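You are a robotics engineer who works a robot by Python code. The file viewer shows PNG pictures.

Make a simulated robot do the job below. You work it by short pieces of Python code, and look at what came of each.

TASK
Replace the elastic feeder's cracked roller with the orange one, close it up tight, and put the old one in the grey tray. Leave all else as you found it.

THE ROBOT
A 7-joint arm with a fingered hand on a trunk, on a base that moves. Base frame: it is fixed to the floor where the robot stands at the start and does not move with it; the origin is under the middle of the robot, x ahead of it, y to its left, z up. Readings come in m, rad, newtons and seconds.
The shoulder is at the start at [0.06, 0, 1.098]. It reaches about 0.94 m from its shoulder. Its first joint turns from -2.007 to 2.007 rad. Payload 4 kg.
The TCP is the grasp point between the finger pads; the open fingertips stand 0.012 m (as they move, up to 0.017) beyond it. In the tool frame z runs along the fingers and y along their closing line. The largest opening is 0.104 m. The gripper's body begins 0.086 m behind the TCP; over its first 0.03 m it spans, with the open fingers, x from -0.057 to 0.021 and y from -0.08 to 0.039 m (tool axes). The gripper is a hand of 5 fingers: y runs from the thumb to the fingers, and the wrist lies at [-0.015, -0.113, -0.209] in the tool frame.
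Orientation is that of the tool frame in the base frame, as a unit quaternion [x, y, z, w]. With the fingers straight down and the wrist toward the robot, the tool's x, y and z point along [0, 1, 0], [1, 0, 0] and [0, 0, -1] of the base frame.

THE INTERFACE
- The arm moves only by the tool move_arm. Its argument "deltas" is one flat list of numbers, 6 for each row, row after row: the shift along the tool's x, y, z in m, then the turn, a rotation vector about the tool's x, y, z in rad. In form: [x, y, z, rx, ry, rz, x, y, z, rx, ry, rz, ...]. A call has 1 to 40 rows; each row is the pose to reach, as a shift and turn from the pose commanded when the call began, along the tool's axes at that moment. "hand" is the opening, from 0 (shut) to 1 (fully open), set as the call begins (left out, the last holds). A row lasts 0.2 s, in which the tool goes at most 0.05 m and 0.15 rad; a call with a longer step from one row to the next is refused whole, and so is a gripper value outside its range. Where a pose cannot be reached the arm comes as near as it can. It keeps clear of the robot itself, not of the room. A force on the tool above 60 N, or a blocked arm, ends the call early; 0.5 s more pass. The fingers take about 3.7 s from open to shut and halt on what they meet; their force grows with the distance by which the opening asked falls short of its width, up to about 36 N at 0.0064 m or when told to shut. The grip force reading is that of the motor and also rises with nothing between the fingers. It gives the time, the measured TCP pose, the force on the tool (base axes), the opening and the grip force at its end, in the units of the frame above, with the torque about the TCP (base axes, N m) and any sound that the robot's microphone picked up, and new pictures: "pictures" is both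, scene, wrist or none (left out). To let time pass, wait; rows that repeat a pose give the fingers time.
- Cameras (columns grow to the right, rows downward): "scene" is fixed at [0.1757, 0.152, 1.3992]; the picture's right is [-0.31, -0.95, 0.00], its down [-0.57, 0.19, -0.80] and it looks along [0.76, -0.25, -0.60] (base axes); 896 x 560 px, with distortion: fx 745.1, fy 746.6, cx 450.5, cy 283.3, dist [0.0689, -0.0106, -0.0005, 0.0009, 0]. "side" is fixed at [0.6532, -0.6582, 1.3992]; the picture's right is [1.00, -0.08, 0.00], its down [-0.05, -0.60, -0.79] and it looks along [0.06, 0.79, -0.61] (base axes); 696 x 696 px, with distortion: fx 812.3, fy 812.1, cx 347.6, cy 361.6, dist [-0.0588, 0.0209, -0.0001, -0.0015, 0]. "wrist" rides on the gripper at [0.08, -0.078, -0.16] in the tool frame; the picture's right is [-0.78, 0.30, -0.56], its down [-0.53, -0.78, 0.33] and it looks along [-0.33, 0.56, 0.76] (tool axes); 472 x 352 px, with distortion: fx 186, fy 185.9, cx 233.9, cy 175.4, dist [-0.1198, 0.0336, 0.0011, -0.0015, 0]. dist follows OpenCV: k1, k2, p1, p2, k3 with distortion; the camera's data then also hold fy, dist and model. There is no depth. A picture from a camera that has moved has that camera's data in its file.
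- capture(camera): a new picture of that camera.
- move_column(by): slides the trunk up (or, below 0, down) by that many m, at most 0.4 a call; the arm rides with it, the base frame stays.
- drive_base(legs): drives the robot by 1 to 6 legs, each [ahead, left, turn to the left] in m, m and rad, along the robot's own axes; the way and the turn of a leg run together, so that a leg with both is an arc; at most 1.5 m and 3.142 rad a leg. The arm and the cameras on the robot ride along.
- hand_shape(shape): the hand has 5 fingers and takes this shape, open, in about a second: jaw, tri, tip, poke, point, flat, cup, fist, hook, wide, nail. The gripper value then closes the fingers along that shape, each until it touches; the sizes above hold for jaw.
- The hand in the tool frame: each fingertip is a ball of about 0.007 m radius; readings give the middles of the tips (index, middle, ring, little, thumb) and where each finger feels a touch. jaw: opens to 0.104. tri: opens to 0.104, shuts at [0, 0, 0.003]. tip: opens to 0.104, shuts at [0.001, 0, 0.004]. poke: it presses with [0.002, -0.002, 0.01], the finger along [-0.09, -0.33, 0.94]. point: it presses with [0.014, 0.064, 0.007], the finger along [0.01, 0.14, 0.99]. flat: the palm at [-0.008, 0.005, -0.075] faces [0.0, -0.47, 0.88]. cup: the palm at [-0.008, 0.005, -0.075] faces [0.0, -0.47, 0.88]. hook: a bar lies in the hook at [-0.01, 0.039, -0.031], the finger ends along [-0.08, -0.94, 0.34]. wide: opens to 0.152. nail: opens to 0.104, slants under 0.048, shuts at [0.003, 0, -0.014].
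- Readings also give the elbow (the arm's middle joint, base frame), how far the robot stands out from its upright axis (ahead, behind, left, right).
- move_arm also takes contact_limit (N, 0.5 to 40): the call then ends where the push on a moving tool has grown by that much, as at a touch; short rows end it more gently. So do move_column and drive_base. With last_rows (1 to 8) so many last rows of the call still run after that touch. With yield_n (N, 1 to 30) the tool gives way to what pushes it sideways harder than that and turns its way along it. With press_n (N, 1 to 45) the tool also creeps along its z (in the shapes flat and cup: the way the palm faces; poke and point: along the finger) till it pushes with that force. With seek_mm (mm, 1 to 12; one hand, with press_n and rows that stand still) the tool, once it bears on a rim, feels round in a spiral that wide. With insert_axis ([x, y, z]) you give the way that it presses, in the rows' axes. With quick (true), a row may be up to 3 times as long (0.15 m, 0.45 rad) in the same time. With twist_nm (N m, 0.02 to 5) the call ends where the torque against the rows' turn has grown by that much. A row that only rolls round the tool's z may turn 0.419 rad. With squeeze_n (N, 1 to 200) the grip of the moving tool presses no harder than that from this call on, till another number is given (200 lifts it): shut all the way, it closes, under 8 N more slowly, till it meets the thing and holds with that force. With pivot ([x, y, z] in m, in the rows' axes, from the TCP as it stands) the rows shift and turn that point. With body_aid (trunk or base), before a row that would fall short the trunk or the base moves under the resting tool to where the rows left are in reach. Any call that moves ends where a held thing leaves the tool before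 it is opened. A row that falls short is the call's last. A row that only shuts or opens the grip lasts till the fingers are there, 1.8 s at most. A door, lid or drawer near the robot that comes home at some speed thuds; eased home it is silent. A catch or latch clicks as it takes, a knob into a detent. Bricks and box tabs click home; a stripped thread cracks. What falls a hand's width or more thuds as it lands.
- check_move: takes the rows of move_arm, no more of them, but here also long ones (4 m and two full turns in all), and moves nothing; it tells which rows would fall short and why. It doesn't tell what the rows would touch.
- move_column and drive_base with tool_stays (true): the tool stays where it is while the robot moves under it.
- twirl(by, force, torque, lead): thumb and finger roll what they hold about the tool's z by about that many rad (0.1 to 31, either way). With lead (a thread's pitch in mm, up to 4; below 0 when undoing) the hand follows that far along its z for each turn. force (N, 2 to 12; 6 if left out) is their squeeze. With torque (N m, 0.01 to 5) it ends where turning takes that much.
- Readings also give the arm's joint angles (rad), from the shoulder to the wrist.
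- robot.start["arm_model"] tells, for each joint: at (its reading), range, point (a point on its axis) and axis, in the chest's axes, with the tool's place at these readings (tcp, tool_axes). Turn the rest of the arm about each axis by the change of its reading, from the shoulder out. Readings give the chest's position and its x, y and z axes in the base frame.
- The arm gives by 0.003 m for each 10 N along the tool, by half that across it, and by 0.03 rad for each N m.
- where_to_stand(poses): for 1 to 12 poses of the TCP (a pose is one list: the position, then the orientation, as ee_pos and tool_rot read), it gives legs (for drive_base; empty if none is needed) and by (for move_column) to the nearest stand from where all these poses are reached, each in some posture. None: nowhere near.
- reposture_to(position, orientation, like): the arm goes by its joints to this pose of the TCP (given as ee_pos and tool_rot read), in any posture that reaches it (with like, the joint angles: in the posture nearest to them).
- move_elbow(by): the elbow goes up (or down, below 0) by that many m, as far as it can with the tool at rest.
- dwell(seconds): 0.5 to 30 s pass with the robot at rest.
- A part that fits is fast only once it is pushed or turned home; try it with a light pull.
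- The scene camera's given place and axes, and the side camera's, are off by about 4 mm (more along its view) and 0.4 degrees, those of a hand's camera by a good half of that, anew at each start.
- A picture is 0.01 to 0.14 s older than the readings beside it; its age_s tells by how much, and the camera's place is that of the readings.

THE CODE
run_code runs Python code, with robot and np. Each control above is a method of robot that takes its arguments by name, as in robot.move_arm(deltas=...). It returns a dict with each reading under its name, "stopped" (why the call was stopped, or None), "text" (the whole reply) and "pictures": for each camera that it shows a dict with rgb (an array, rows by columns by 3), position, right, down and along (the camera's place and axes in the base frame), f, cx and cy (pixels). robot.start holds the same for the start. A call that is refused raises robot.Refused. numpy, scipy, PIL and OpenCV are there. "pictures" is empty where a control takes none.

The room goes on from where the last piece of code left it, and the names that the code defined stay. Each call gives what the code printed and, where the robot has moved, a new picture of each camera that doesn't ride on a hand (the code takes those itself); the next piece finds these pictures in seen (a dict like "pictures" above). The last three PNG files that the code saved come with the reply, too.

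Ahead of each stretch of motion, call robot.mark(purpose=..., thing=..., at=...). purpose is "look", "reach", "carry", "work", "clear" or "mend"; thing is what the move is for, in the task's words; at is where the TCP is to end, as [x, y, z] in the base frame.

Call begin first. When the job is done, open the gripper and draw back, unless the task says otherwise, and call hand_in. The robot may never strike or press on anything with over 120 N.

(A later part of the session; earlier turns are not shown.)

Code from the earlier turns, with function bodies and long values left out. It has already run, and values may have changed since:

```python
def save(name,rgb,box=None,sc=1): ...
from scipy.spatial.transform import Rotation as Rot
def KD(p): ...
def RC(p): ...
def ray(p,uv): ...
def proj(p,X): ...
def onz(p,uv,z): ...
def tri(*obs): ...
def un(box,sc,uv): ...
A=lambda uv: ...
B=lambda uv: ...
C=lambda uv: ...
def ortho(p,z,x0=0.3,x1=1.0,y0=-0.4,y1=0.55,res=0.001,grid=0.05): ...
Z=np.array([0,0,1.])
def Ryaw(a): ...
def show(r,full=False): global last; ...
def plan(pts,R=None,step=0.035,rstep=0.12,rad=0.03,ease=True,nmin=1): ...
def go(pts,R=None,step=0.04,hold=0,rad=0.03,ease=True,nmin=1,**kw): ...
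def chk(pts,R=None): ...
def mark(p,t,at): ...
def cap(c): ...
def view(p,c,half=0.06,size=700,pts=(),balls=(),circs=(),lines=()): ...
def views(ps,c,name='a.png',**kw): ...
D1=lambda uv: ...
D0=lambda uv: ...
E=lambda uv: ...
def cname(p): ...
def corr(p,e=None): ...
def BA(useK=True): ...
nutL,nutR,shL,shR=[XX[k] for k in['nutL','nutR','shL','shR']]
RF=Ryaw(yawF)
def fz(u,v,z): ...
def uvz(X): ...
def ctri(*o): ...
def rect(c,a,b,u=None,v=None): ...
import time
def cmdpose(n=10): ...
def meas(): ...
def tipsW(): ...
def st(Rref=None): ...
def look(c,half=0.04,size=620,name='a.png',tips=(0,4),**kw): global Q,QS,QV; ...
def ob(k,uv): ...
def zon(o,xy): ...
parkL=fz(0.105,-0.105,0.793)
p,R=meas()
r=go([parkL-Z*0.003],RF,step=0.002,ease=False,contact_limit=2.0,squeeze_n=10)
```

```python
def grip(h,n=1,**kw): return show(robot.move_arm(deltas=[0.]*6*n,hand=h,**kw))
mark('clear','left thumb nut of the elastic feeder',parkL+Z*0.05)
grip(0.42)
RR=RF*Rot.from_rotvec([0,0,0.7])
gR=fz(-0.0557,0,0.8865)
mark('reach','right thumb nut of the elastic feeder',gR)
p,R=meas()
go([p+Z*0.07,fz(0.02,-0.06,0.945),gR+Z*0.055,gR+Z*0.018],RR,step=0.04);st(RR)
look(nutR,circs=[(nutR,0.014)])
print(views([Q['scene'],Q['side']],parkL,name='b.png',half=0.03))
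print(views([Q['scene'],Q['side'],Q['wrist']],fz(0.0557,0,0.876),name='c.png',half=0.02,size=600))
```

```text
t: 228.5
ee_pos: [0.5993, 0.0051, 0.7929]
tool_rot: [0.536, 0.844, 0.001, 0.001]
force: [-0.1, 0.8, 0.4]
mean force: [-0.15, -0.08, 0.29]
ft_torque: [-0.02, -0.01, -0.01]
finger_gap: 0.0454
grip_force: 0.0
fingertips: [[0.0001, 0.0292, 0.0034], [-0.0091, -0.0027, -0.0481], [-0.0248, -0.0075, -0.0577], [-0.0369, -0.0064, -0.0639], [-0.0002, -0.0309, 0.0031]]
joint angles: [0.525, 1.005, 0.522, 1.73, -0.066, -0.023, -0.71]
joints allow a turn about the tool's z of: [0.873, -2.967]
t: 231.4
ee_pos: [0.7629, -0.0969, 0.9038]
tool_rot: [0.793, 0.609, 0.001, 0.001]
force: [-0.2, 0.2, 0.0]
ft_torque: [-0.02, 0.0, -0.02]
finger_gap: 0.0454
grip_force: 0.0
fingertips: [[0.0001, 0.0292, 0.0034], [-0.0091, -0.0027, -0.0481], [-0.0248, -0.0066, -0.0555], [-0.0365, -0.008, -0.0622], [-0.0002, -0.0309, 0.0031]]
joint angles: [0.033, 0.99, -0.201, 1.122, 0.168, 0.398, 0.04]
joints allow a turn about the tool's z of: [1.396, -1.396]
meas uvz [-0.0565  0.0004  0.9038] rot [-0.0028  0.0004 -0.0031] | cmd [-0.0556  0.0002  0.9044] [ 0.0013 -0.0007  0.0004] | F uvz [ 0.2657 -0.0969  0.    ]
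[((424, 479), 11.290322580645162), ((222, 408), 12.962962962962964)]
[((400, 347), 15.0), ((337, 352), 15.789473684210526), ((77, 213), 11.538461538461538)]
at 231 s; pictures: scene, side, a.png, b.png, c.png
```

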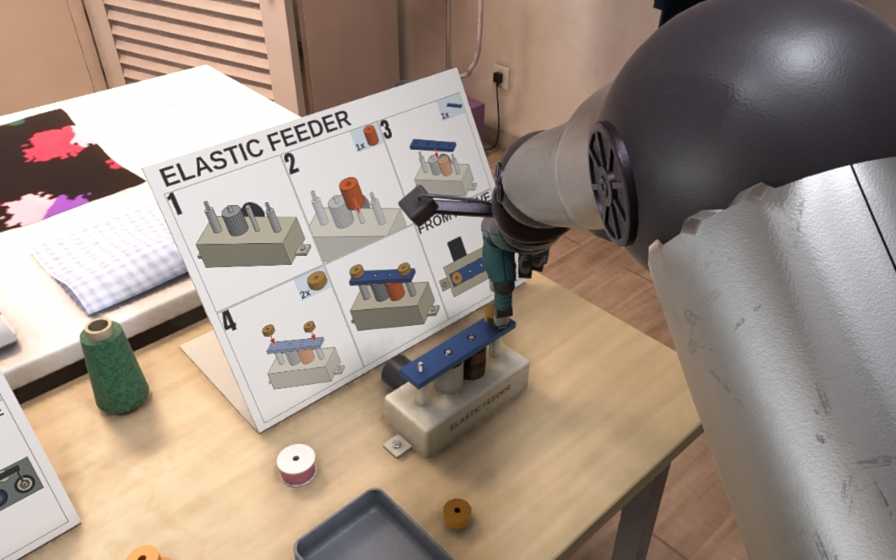

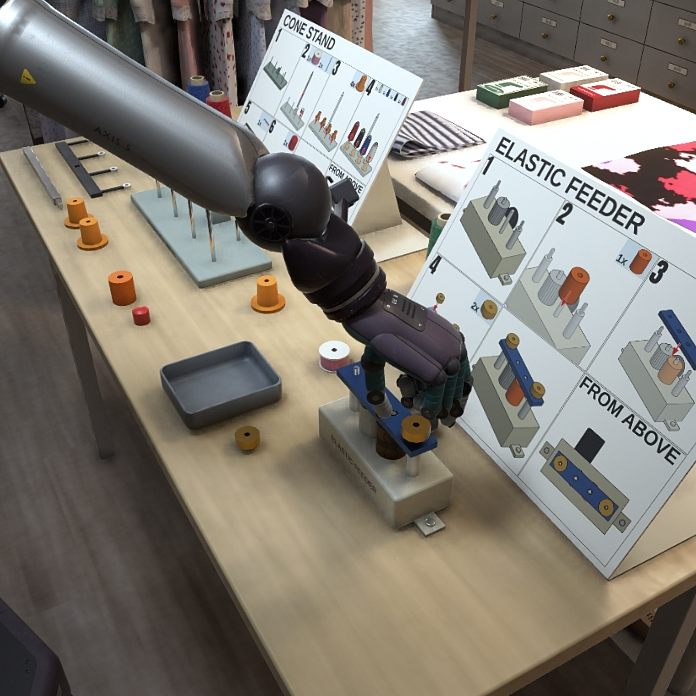

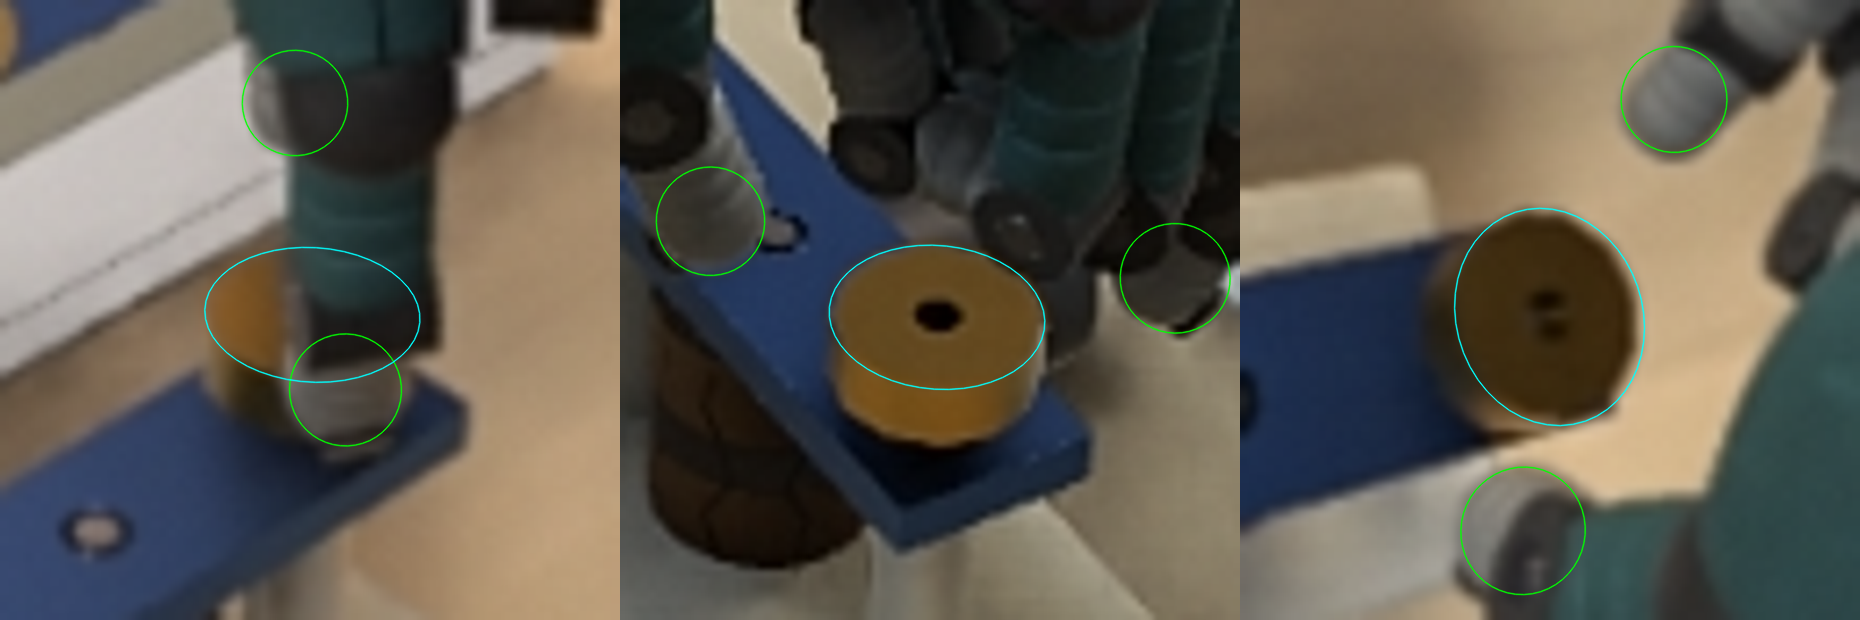

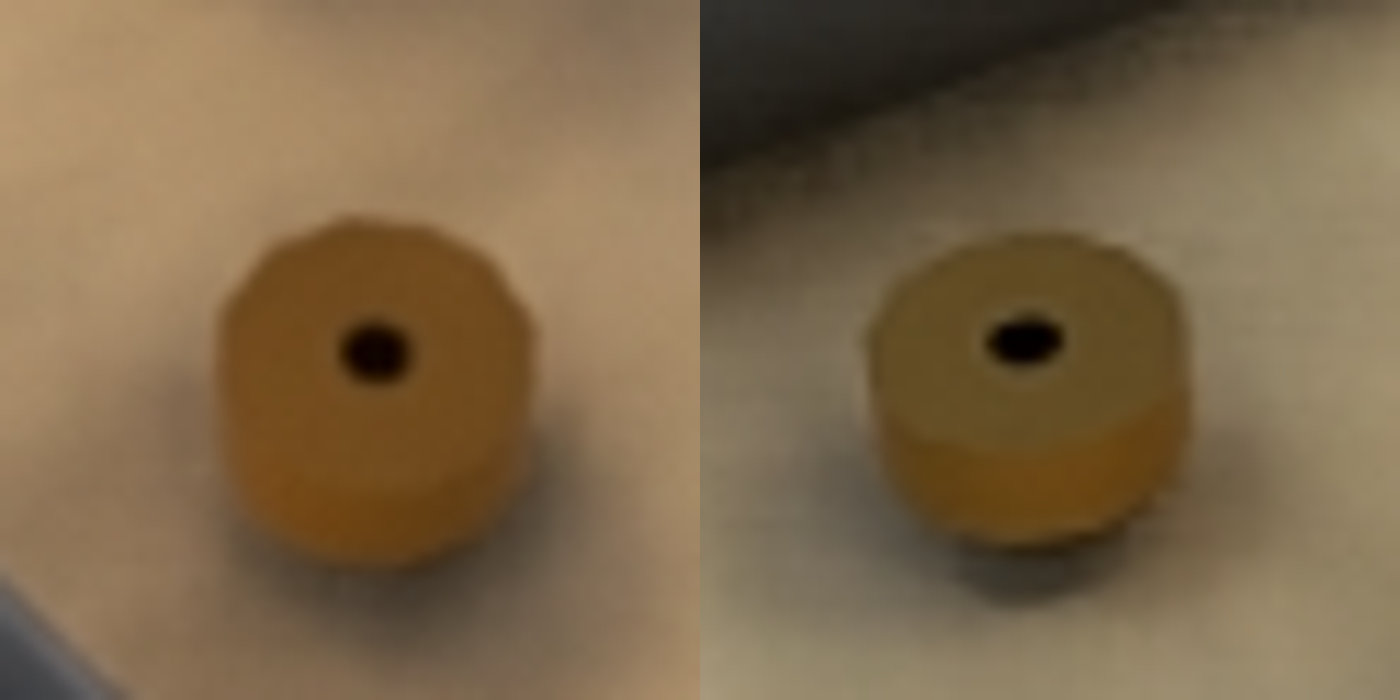

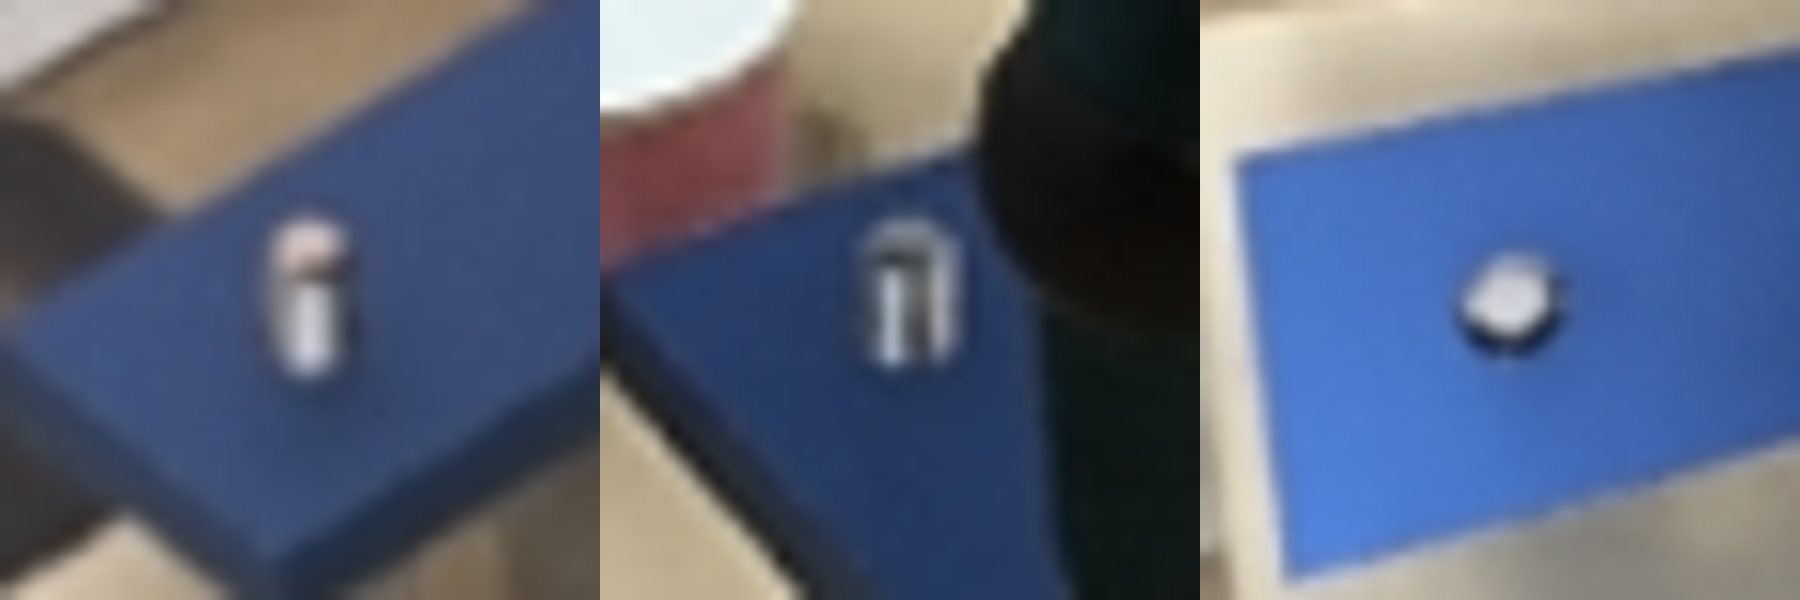

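```python
n1,e=tri((Q['scene'],un((424,479),11.2903,(376,353))),(Q['side'],un((222,408),12.963,(1025-700,341))));print(uvz(n1),e)
sL,e=tri((Q['scene'],un((400,347),15,(310,243))),(Q['side'],un((337,352),15.789,(910-600,237))),(Q['wrist'],un((77,213),11.538,(1512-1200,290))));print(uvz(sL),e)
Q2=dict(Q)
gR=fz(-0.0553,0.0002,0.8868)
go([gR],RR,step=0.008,hand=0.33);st(RR)
mark('work','right thumb nut of the elastic feeder',gR+Z*0.007)
r=show(robot.twirl(by=-31,lead=-1.0,force=7));st(RR)
look(nutR,circs=[(nutR,0.014)])
```

```text
[ 0.1048 -0.108   0.7961] [0.0001, 0.0001]
[0.0554 0.0002 0.8816] [0.0002, 0.0003, 0.0004]
t: 232.6
ee_pos: [0.7628, -0.095, 0.8859]
tool_rot: [0.793, 0.609, 0.001, 0.001]
force: [-0.9, 0.0, -0.6]
ft_torque: [0.03, 0.01, -0.02]
finger_gap: 0.0307
grip_force: 0.1
fingertips: [[0.0001, 0.0243, 0.0039], [-0.0092, -0.0036, -0.0469], [-0.0254, -0.0068, -0.0557], [-0.0366, -0.008, -0.0629], [-0.0001, -0.0256, 0.0025]]
joint angles: [0.031, 1.019, -0.199, 1.124, 0.169, 0.367, 0.044]
joints allow a turn about the tool's z of: [1.396, -1.396]
meas uvz [-0.0548  0.0011  0.8859] rot [-0.0028  0.0004 -0.0031] | cmd [-0.055   0.0003  0.8868] [ 0.0005 -0.0006 -0.0008] | F uvz [ 0.38   -0.8158 -0.6   ]
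t: 294.3
ee_pos: [0.7636, -0.098, 0.8886]
tool_rot: [0.386, 0.922, -0.001, -0.004]
force: [-0.1, -0.2, 0.3]
mean force: [-0.83, 0.07, -0.44]
ft_torque: [-0.03, 0.0, 0.0]
finger_gap: 0.0274
grip_force: 0.1
fingertips: [[0.0001, 0.0211, 0.0044], [-0.0087, -0.0016, -0.0592], [-0.0252, -0.0046, -0.0657], [-0.0376, -0.0054, -0.0707], [0.0012, -0.0229, 0.0032]]
joint angles: [0.482, 1.29, 0.621, 0.677, -0.014, 0.942, -1.147]
fingers rolled: -9.425
strokes: 6
meas uvz [-0.0578  0.0006  0.8886] rot [ 0.0079  0.0034 -1.0419] | cmd [-0.0571  0.0022  0.888 ] [ 0.0041  0.003  -1.0422] | F uvz [-0.1391 -0.1751  0.3   ]
at 294 s; pictures: scene, side, a.png
```

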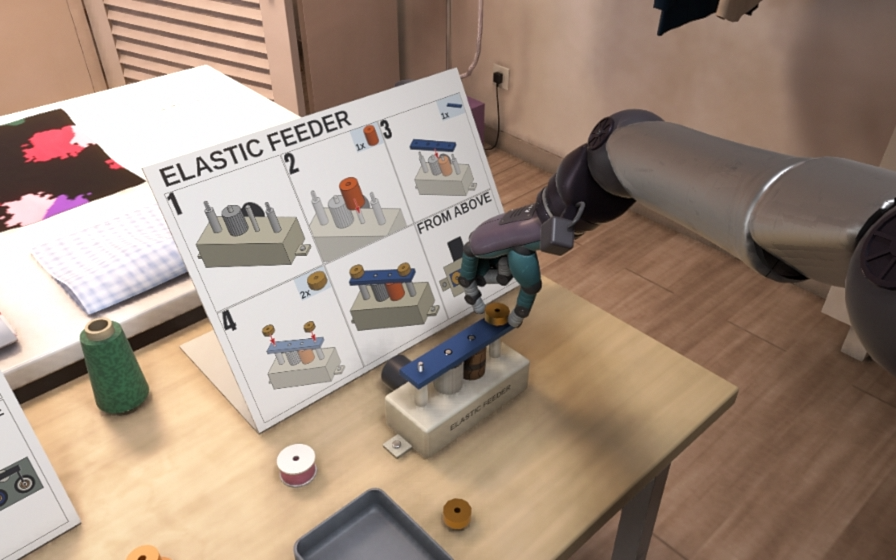

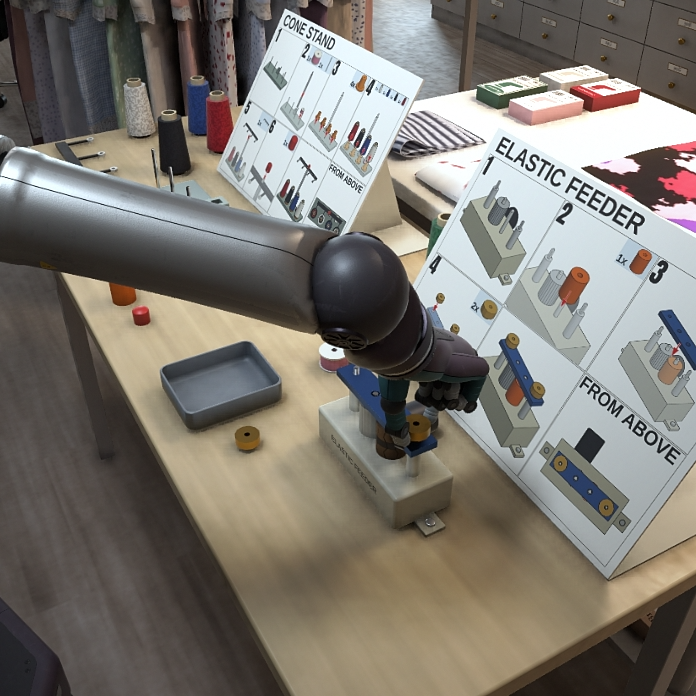

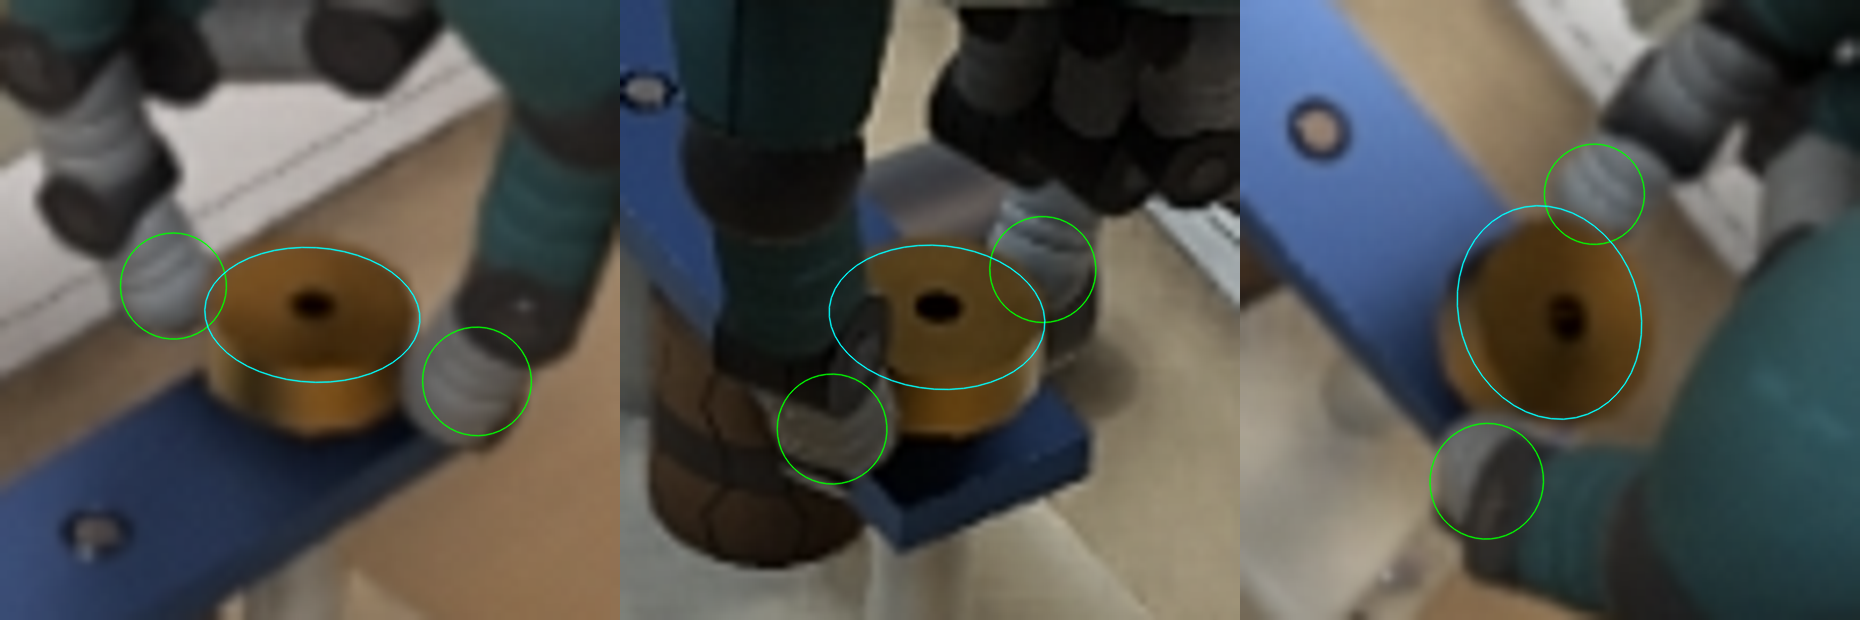

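```python
def upright(R=None):
    R=meas()[1] if R is None else R
    y=R.apply([0,1,0]); return Ryaw(np.arctan2(y[1],y[0]))
go([fz(-0.0557,0.0008,0.8883)],upright())
r=show(robot.twirl(by=-31,lead=-1.0,force=7));st(RR)
look(nutR,circs=[(nutR,0.014)])
```

```text
t: 294.9
ee_pos: [0.7638, -0.0961, 0.8884]
tool_rot: [0.386, 0.922, -0.001, -0.004]
force: [0.7, 1.2, -0.3]
ft_torque: [0.01, -0.01, -0.02]
finger_gap: 0.0265
grip_force: 0.1
fingertips: [[-0.0002, 0.0201, 0.004], [-0.0087, -0.0016, -0.0592], [-0.0252, -0.0046, -0.0657], [-0.0376, -0.0054, -0.0707], [0.0012, -0.0229, 0.0032]]
touch: [[0.0004, 0.013, 0.0038], -, -, -, -]
joint angles: [0.485, 1.285, 0.621, 0.689, -0.014, 0.934, -1.147]
joints allow a turn about the tool's z of: [2.443, -0.349]
t: 360.3
ee_pos: [0.7657, -0.0964, 0.8888]
tool_rot: [0.382, 0.924, -0.004, -0.004]
force: [-0.2, 0.2, -0.1]
mean force: [0.21, 0.41, -0.11]
ft_torque: [0.0, -0.01, -0.02]
finger_gap: 0.0357
grip_force: 0.0
fingertips: [[0.0003, 0.0252, 0.0044], [-0.0081, -0.0045, -0.0483], [-0.0254, -0.0067, -0.0569], [-0.0363, -0.0088, -0.0626], [-0.0008, -0.0248, 0.0034]]
joint angles: [0.482, 1.297, 0.637, 0.667, -0.038, 0.953, -1.143]
fingers rolled: -6.301
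strokes: 8
meas uvz [-0.0573  0.0031  0.8888] rot [ 0.0117 -0.0016 -1.0508] | cmd [-0.0562  0.0024  0.8878] [ 0.0091 -0.0024 -1.0516] | F uvz [ 0.2657 -0.0969 -0.1   ]
at 360 s; pictures: scene, side, a.png
```

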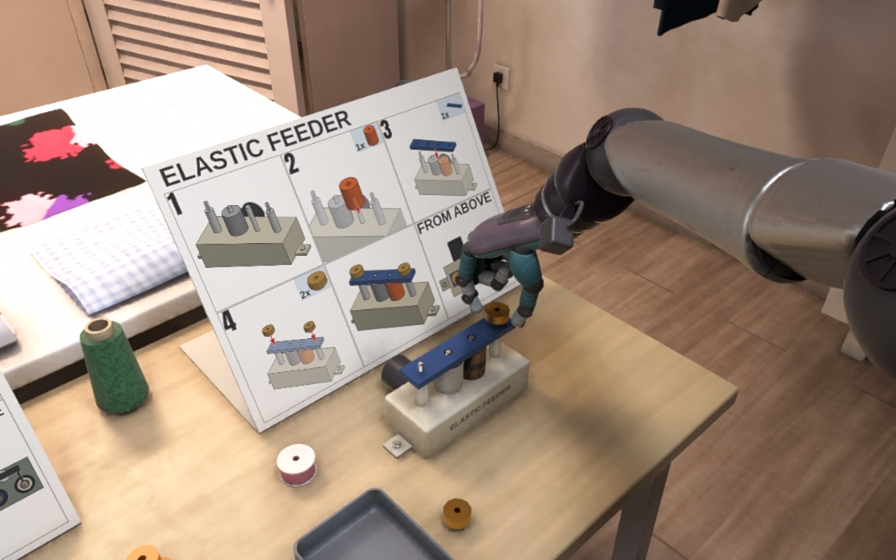

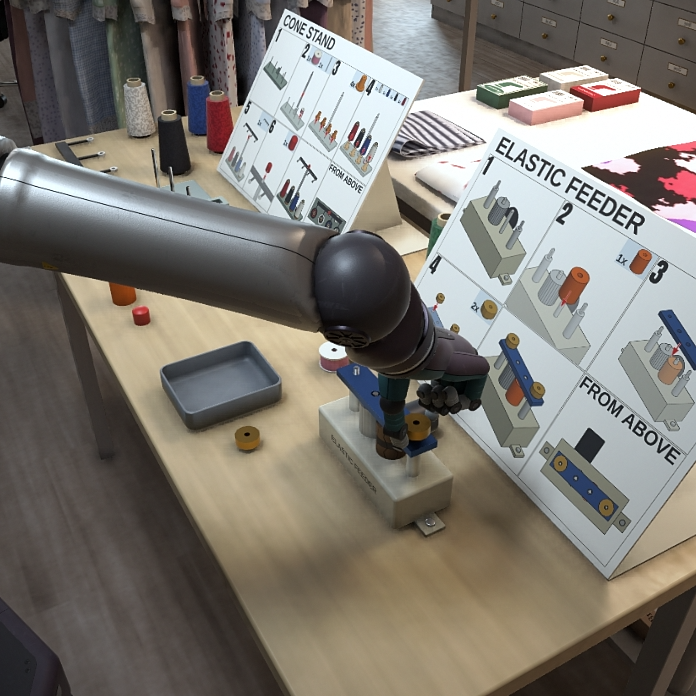

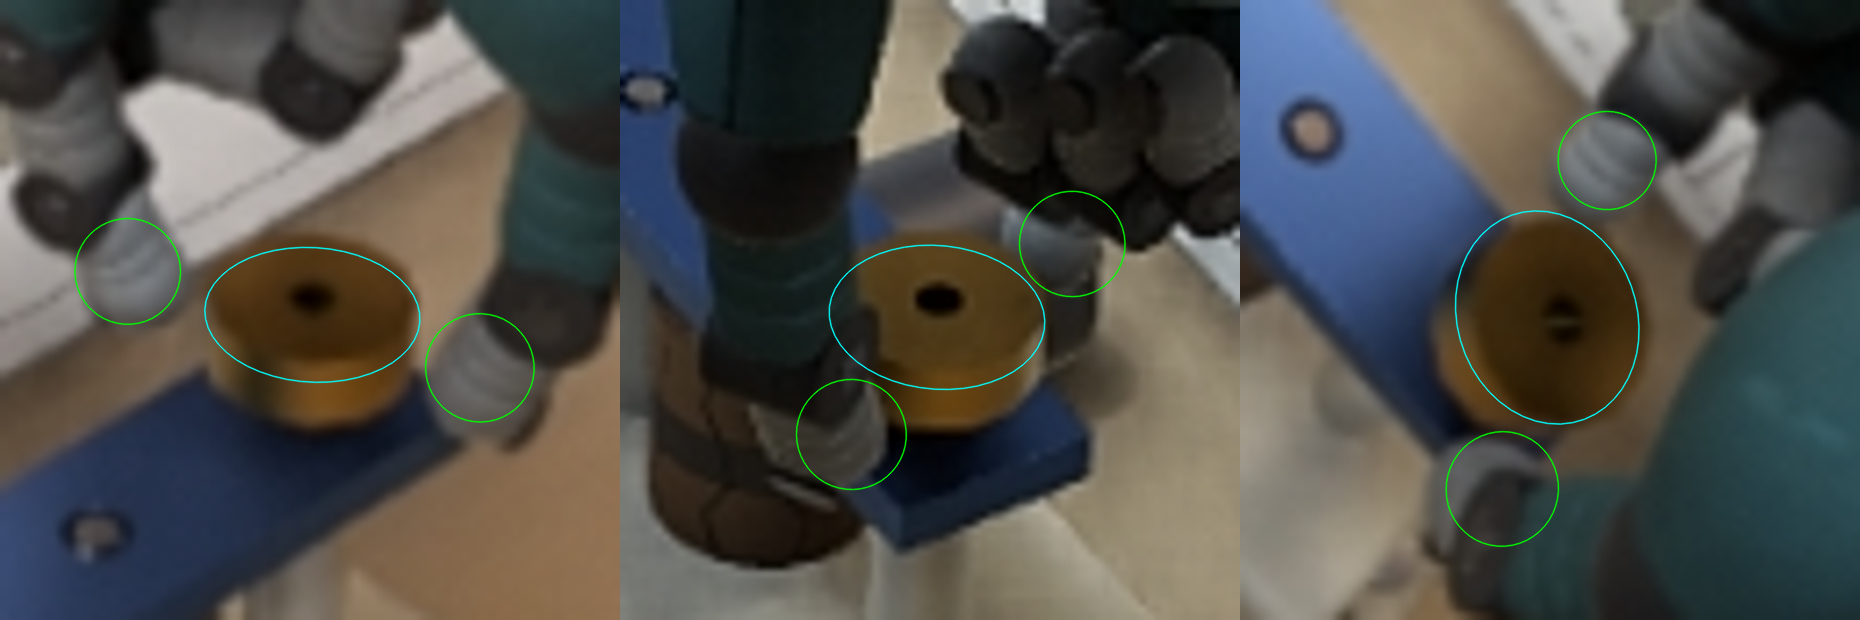

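```python
print(uvz(tri(ob('scene',(311,297)),ob('side',(939,299)))[0]))
go([fz(-0.0557,0.0010,0.8898)],upright())
r=show(robot.twirl(by=-31,lead=-1.0,force=7));st(RR)
look(nutR,circs=[(nutR,0.014)])
```

```text
[-0.0556  0.0002  0.8913]
t: 360.9
ee_pos: [0.7631, -0.0961, 0.8883]
tool_rot: [0.382, 0.924, 0.001, 0.0]
force: [-0.4, -0.1, 0.3]
ft_torque: [-0.03, 0.0, 0.0]
finger_gap: 0.0357
grip_force: 0.0
fingertips: [[0.0003, 0.0252, 0.0044], [-0.0081, -0.0045, -0.0483], [-0.0254, -0.0067, -0.0569], [-0.0364, -0.009, -0.0617], [-0.0008, -0.0248, 0.0034]]
joint angles: [0.492, 1.288, 0.644, 0.688, -0.033, 0.939, -1.15]
joints allow a turn about the tool's z of: [2.443, -0.349]
t: 425.4
ee_pos: [0.7633, -0.0951, 0.8927]
tool_rot: [0.386, 0.922, 0.0, -0.005]
force: [-0.1, -0.3, 0.3]
mean force: [-0.05, -0.04, -0.57]
ft_torque: [-0.01, -0.01, 0.01]
finger_gap: 0.0332
grip_force: 0.0
fingertips: [[-0.0002, 0.0239, 0.0036], [-0.0077, -0.0046, -0.0491], [-0.0249, -0.005, -0.0569], [-0.0368, -0.0072, -0.0644], [0.0001, -0.0242, 0.0035]]
joint angles: [0.49, 1.293, 0.66, 0.675, -0.054, 0.951, -1.127]
fingers rolled: -8.378
strokes: 6
meas uvz [-0.0551  0.0015  0.8927] rot [ 0.0083  0.0064 -1.0419] | cmd [-0.0561  0.0017  0.8916] [ 0.0041  0.0085 -1.0422] | F uvz [-0.2297 -0.2173  0.3   ]
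at 425 s; pictures: scene, side, a.png
```

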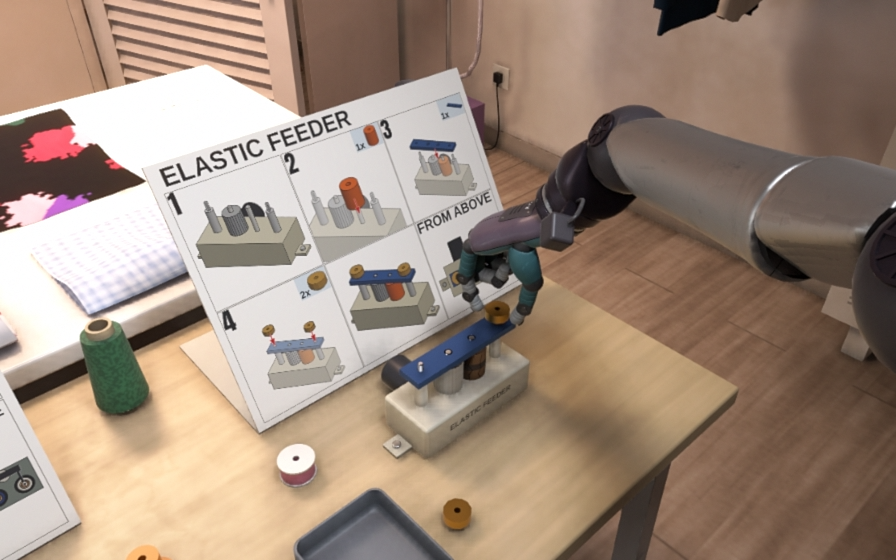

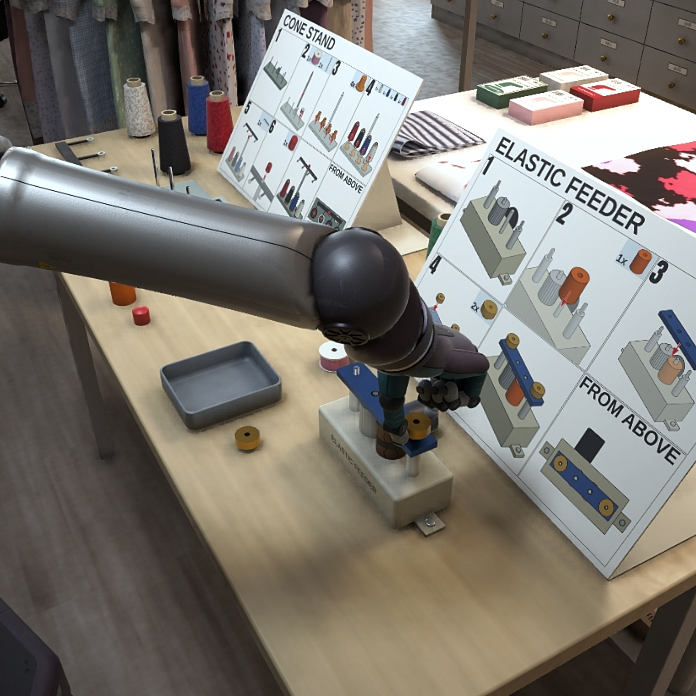

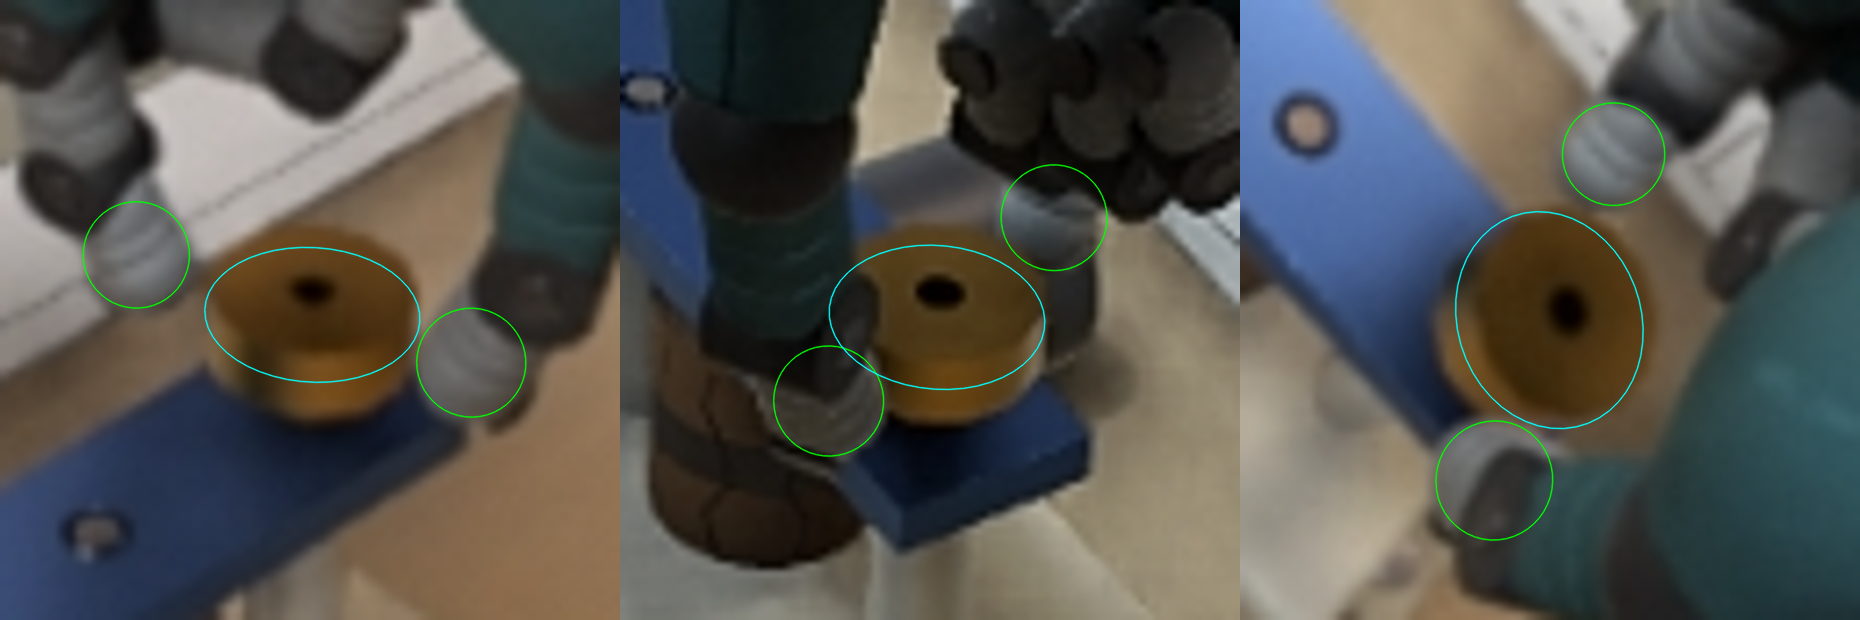

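```python
print(uvz(tri(ob('scene',(312,290)),ob('side',(940,292)))[0]))
r=show(robot.twirl(by=-31,lead=-1.0,force=7));st(RR)
look(nutR,circs=[(nutR,0.014)])
```

```text
[-0.0557  0.0002  0.8925]
t: 444.8
ee_pos: [0.7638, -0.0981, 0.8957]
tool_rot: [0.466, 0.885, -0.003, -0.004]
force: [-0.8, -0.1, -0.5]
ft_torque: [-0.02, 0.03, 0.02]
finger_gap: 0.0228
grip_force: 7.1
fingertips: [[0.0, 0.0172, 0.0036], [-0.0087, -0.0018, -0.0578], [-0.025, -0.0043, -0.066], [-0.037, -0.0051, -0.0712], [-0.0001, -0.0198, 0.0038]]
touch: [[-0.0009, 0.0115, 0.0041], -, -, -, [0.0008, -0.0137, 0.0019]]
joint angles: [0.504, 1.215, 0.616, 0.813, -0.073, 0.791, -0.939]
fingers rolled: -1.92
strokes: 2
stopped: it has come off its thread and is still held
meas uvz [-0.058   0.0007  0.8957] rot [ 0.0103  0.0001 -0.8656] | cmd [-0.0565  0.0017  0.8968] [ 0.0089  0.0007 -0.8691] | F uvz [ 0.2471 -0.7674 -0.5   ]
at 445 s; pictures: scene, side, a.png
```

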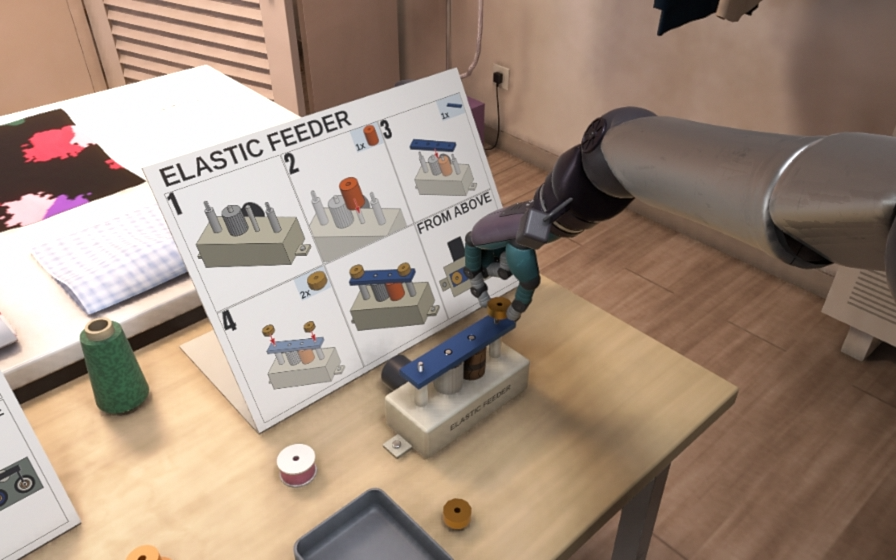

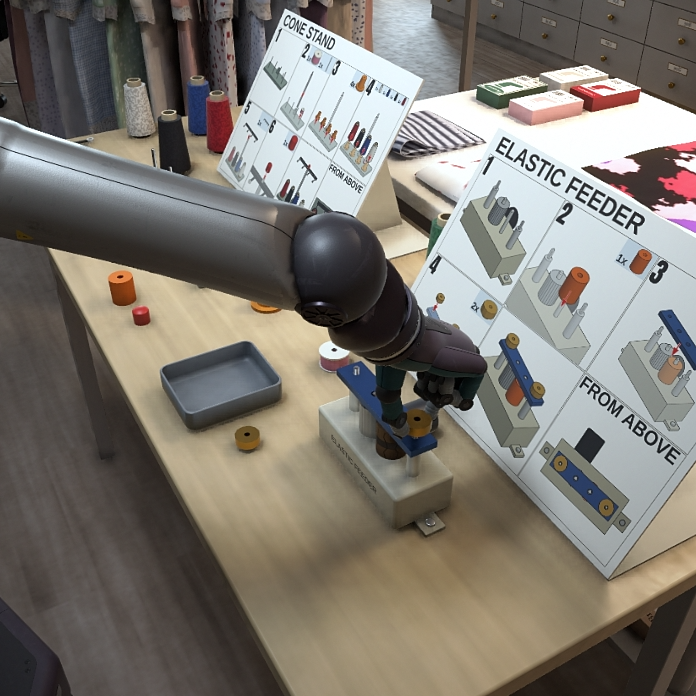

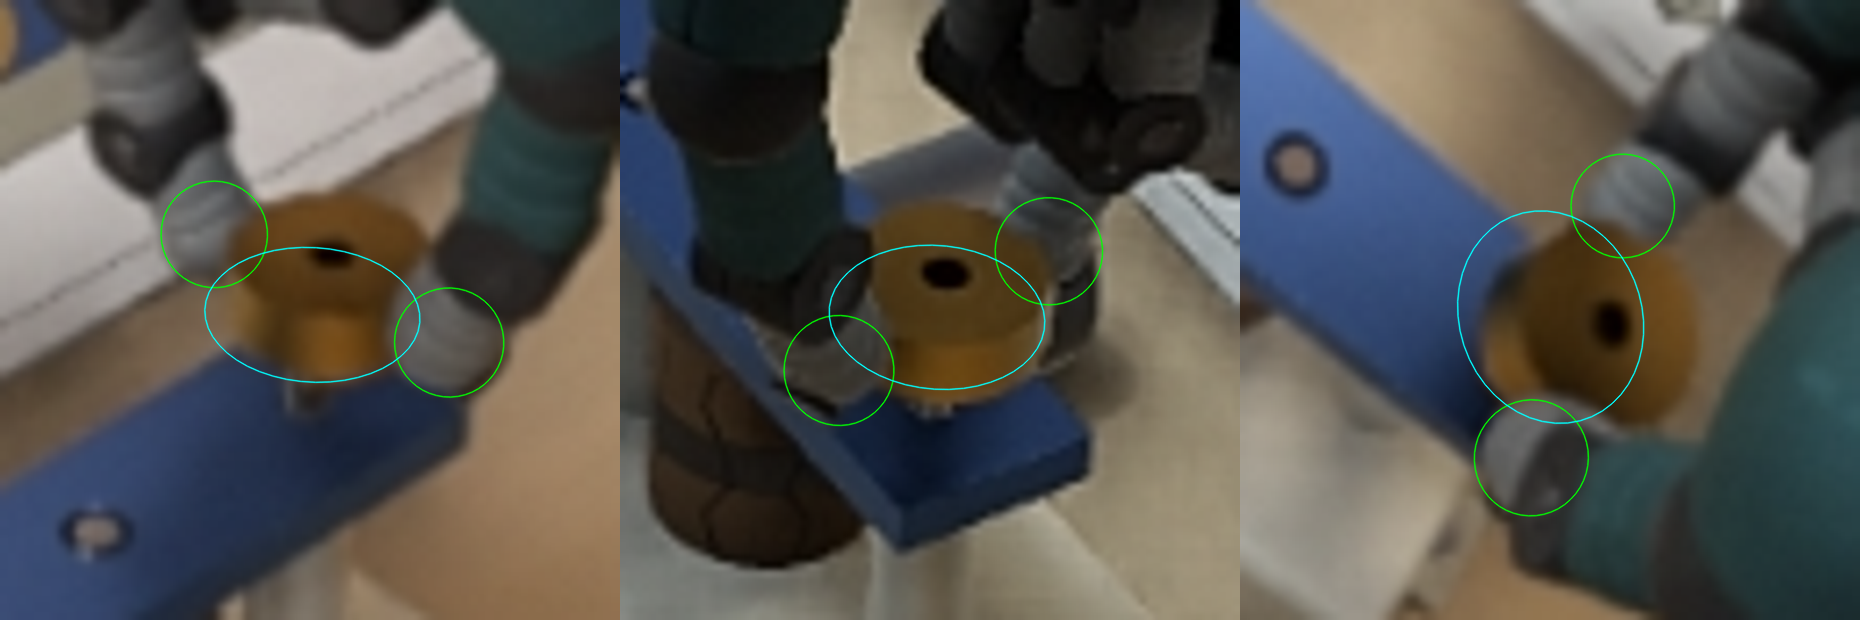

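```python
print(uvz(tri(ob('scene',(332,252)),ob('side',(946,273)))[0]))
parkR=fz(-0.115,-0.105,0.7935)
mark('carry','right thumb nut of the elastic feeder',parkR)
p,R=cmdpose()
r=go([p+Z*0.04,fz(-0.11,-0.10,0.91),parkR+Z*0.008],RF,step=0.03,rad=0.02,squeeze_n=8,pictures='wrist');st()
look(parkR)
```

```text
[-0.058  -0.0008  0.8981]
t: 447.9
ee_pos: [0.6926, -0.1949, 0.8019]
tool_rot: [0.536, 0.844, -0.001, -0.002]
force: [-0.3, -0.1, -1.4]
ft_torque: [0.02, -0.01, 0.03]
finger_gap: 0.0225
grip_force: 7.9
fingertips: [[0.0003, 0.0166, 0.0039], [-0.0087, -0.0018, -0.0578], [-0.025, -0.0043, -0.066], [-0.037, -0.0051, -0.0712], [-0.0001, -0.0198, 0.0038]]
touch: [[0.0, 0.0114, 0.0039], -, -, -, [0.0009, -0.0145, 0.0027]]
joint angles: [0.75, 1.258, 0.609, 1.091, -0.038, 0.511, -1.051]
joints allow a turn about the tool's z of: [2.618, -0.873]
meas uvz [-0.1157 -0.1047  0.8019] rot [ 0.0038  0.0023 -0.0033] | cmd [-0.1146 -0.1047  0.8015] [-0.0007  0.0012 -0.0001] | F uvz [ 0.036  -0.3142 -1.4   ]
at 448 s; pictures: scene, side, a.png
```

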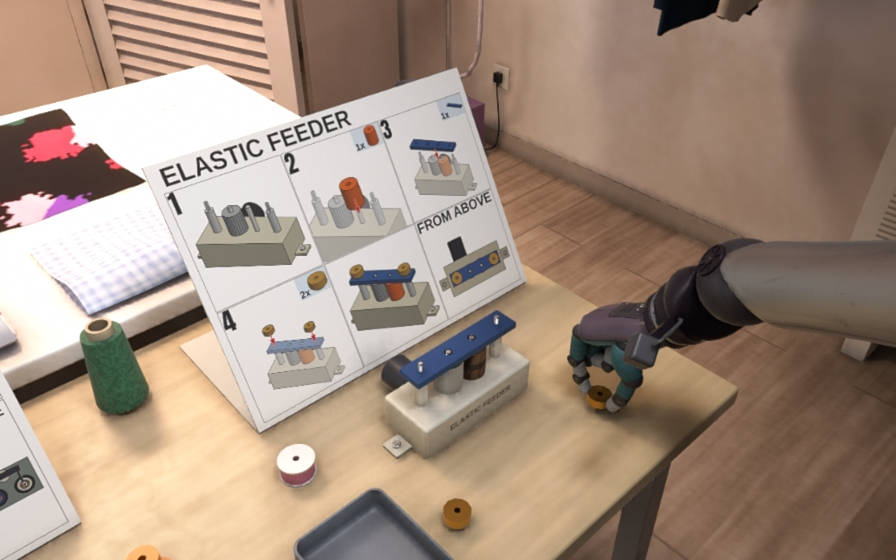

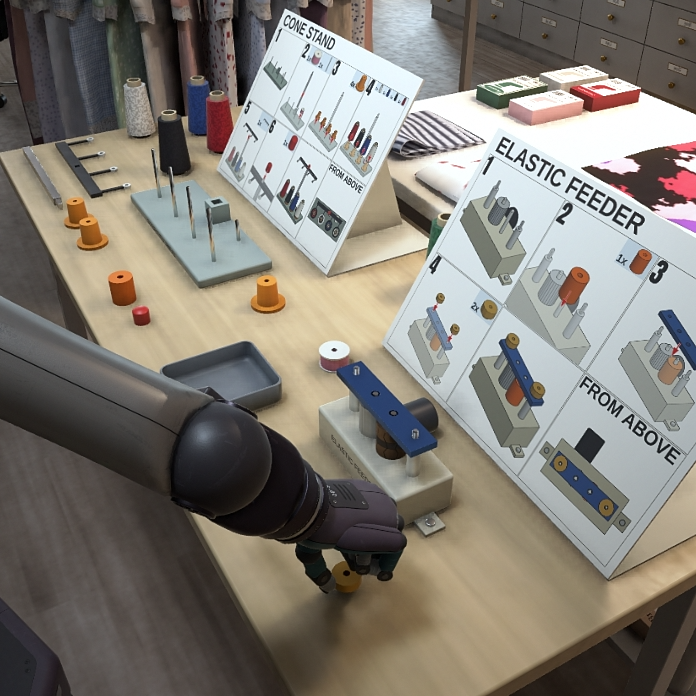

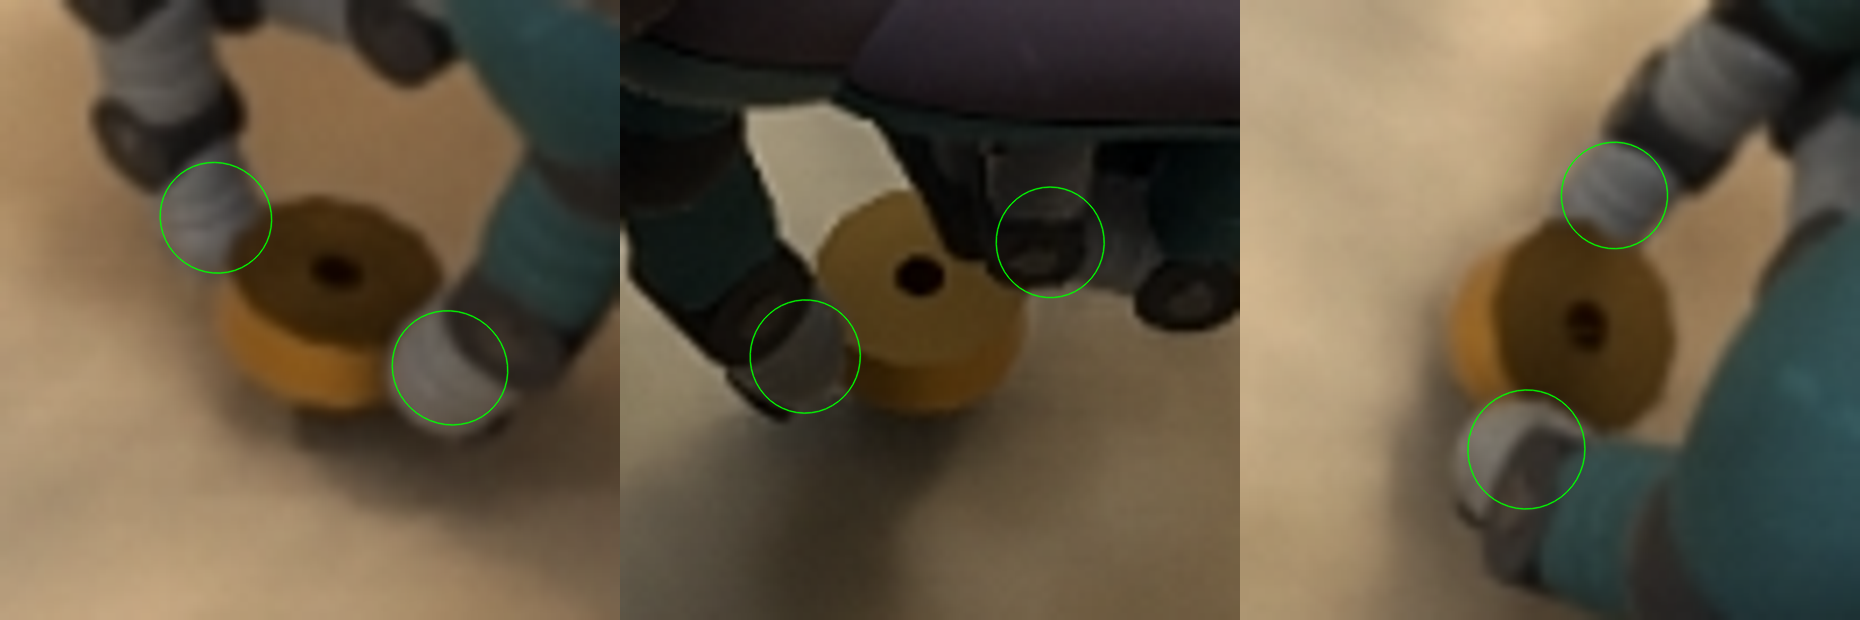

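```python
print(uvz(tri(ob('scene',(335,270)),ob('side',(920,275)))[0]))
Q3=dict(Q)
parkR=fz(-0.005,-0.106,0.7935)
mark('carry','right thumb nut of the elastic feeder',parkR)
r=go([fz(-0.06,-0.106,0.808),parkR+Z*0.007],RF,step=0.03);st()
r=go([parkR-Z*0.003],RF,step=0.002,ease=False,contact_limit=2.0);st()
look(parkR)
```

```text
[-0.1149 -0.1071  0.8026]
t: 449.6
ee_pos: [0.6437, -0.094, 0.7996]
tool_rot: [0.537, 0.844, -0.001, -0.001]
force: [0.0, -0.3, -0.8]
ft_torque: [-0.02, 0.01, 0.03]
finger_gap: 0.022
grip_force: 8.1
fingertips: [[0.0003, 0.0166, 0.0039], [-0.0087, -0.0018, -0.0578], [-0.025, -0.0043, -0.066], [-0.037, -0.0051, -0.0712], [-0.0001, -0.0198, 0.0038]]
touch: [[0.0005, 0.012, 0.0035], -, -, -, [0.0002, -0.0135, 0.0024]]
joint angles: [0.695, 1.105, 0.583, 1.475, -0.016, 0.227, -0.941]
joints allow a turn about the tool's z of: [3.316, -1.92]
meas uvz [-0.0036 -0.1064  0.7996] rot [ 0.0028  0.0006 -0.0016] | cmd [-0.0049 -0.1059  0.8006] [-0.0013 -0.0002 -0.    ] | F uvz [-0.2719 -0.1267 -0.8   ]
t: 451.3
ee_pos: [0.6442, -0.0943, 0.7949]
tool_rot: [0.536, 0.844, -0.002, -0.001]
force: [0.5, 1.0, 1.2]
ft_torque: [0.01, 0.01, 0.0]
finger_gap: 0.0215
grip_force: 8.2
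fingertips: [[0.0003, 0.0166, 0.0039], [-0.0087, -0.0018, -0.0578], [-0.025, -0.0043, -0.066], [-0.037, -0.0051, -0.0712], [0.0006, -0.02, 0.0029]]
touch: [[-0.0003, 0.0118, 0.0042], -, -, -, [0.0016, -0.0139, 0.0031]]
joint angles: [0.693, 1.117, 0.581, 1.47, -0.019, 0.223, -0.942]
joints allow a turn about the tool's z of: [3.316, -1.92]
stopped in row 6: the force on the tool changed by as much as was asked; the commanded pose now lies on the row's line, as far along as the tool got
meas uvz [-0.0041 -0.1061  0.7949] rot [ 0.0044 -0.0005 -0.0033] | cmd [-0.0049 -0.106   0.7947] [-0.0002  0.0006 -0.    ] | F uvz [0.6954 0.8755 1.2   ]
at 451 s; pictures: scene, side, a.png
```

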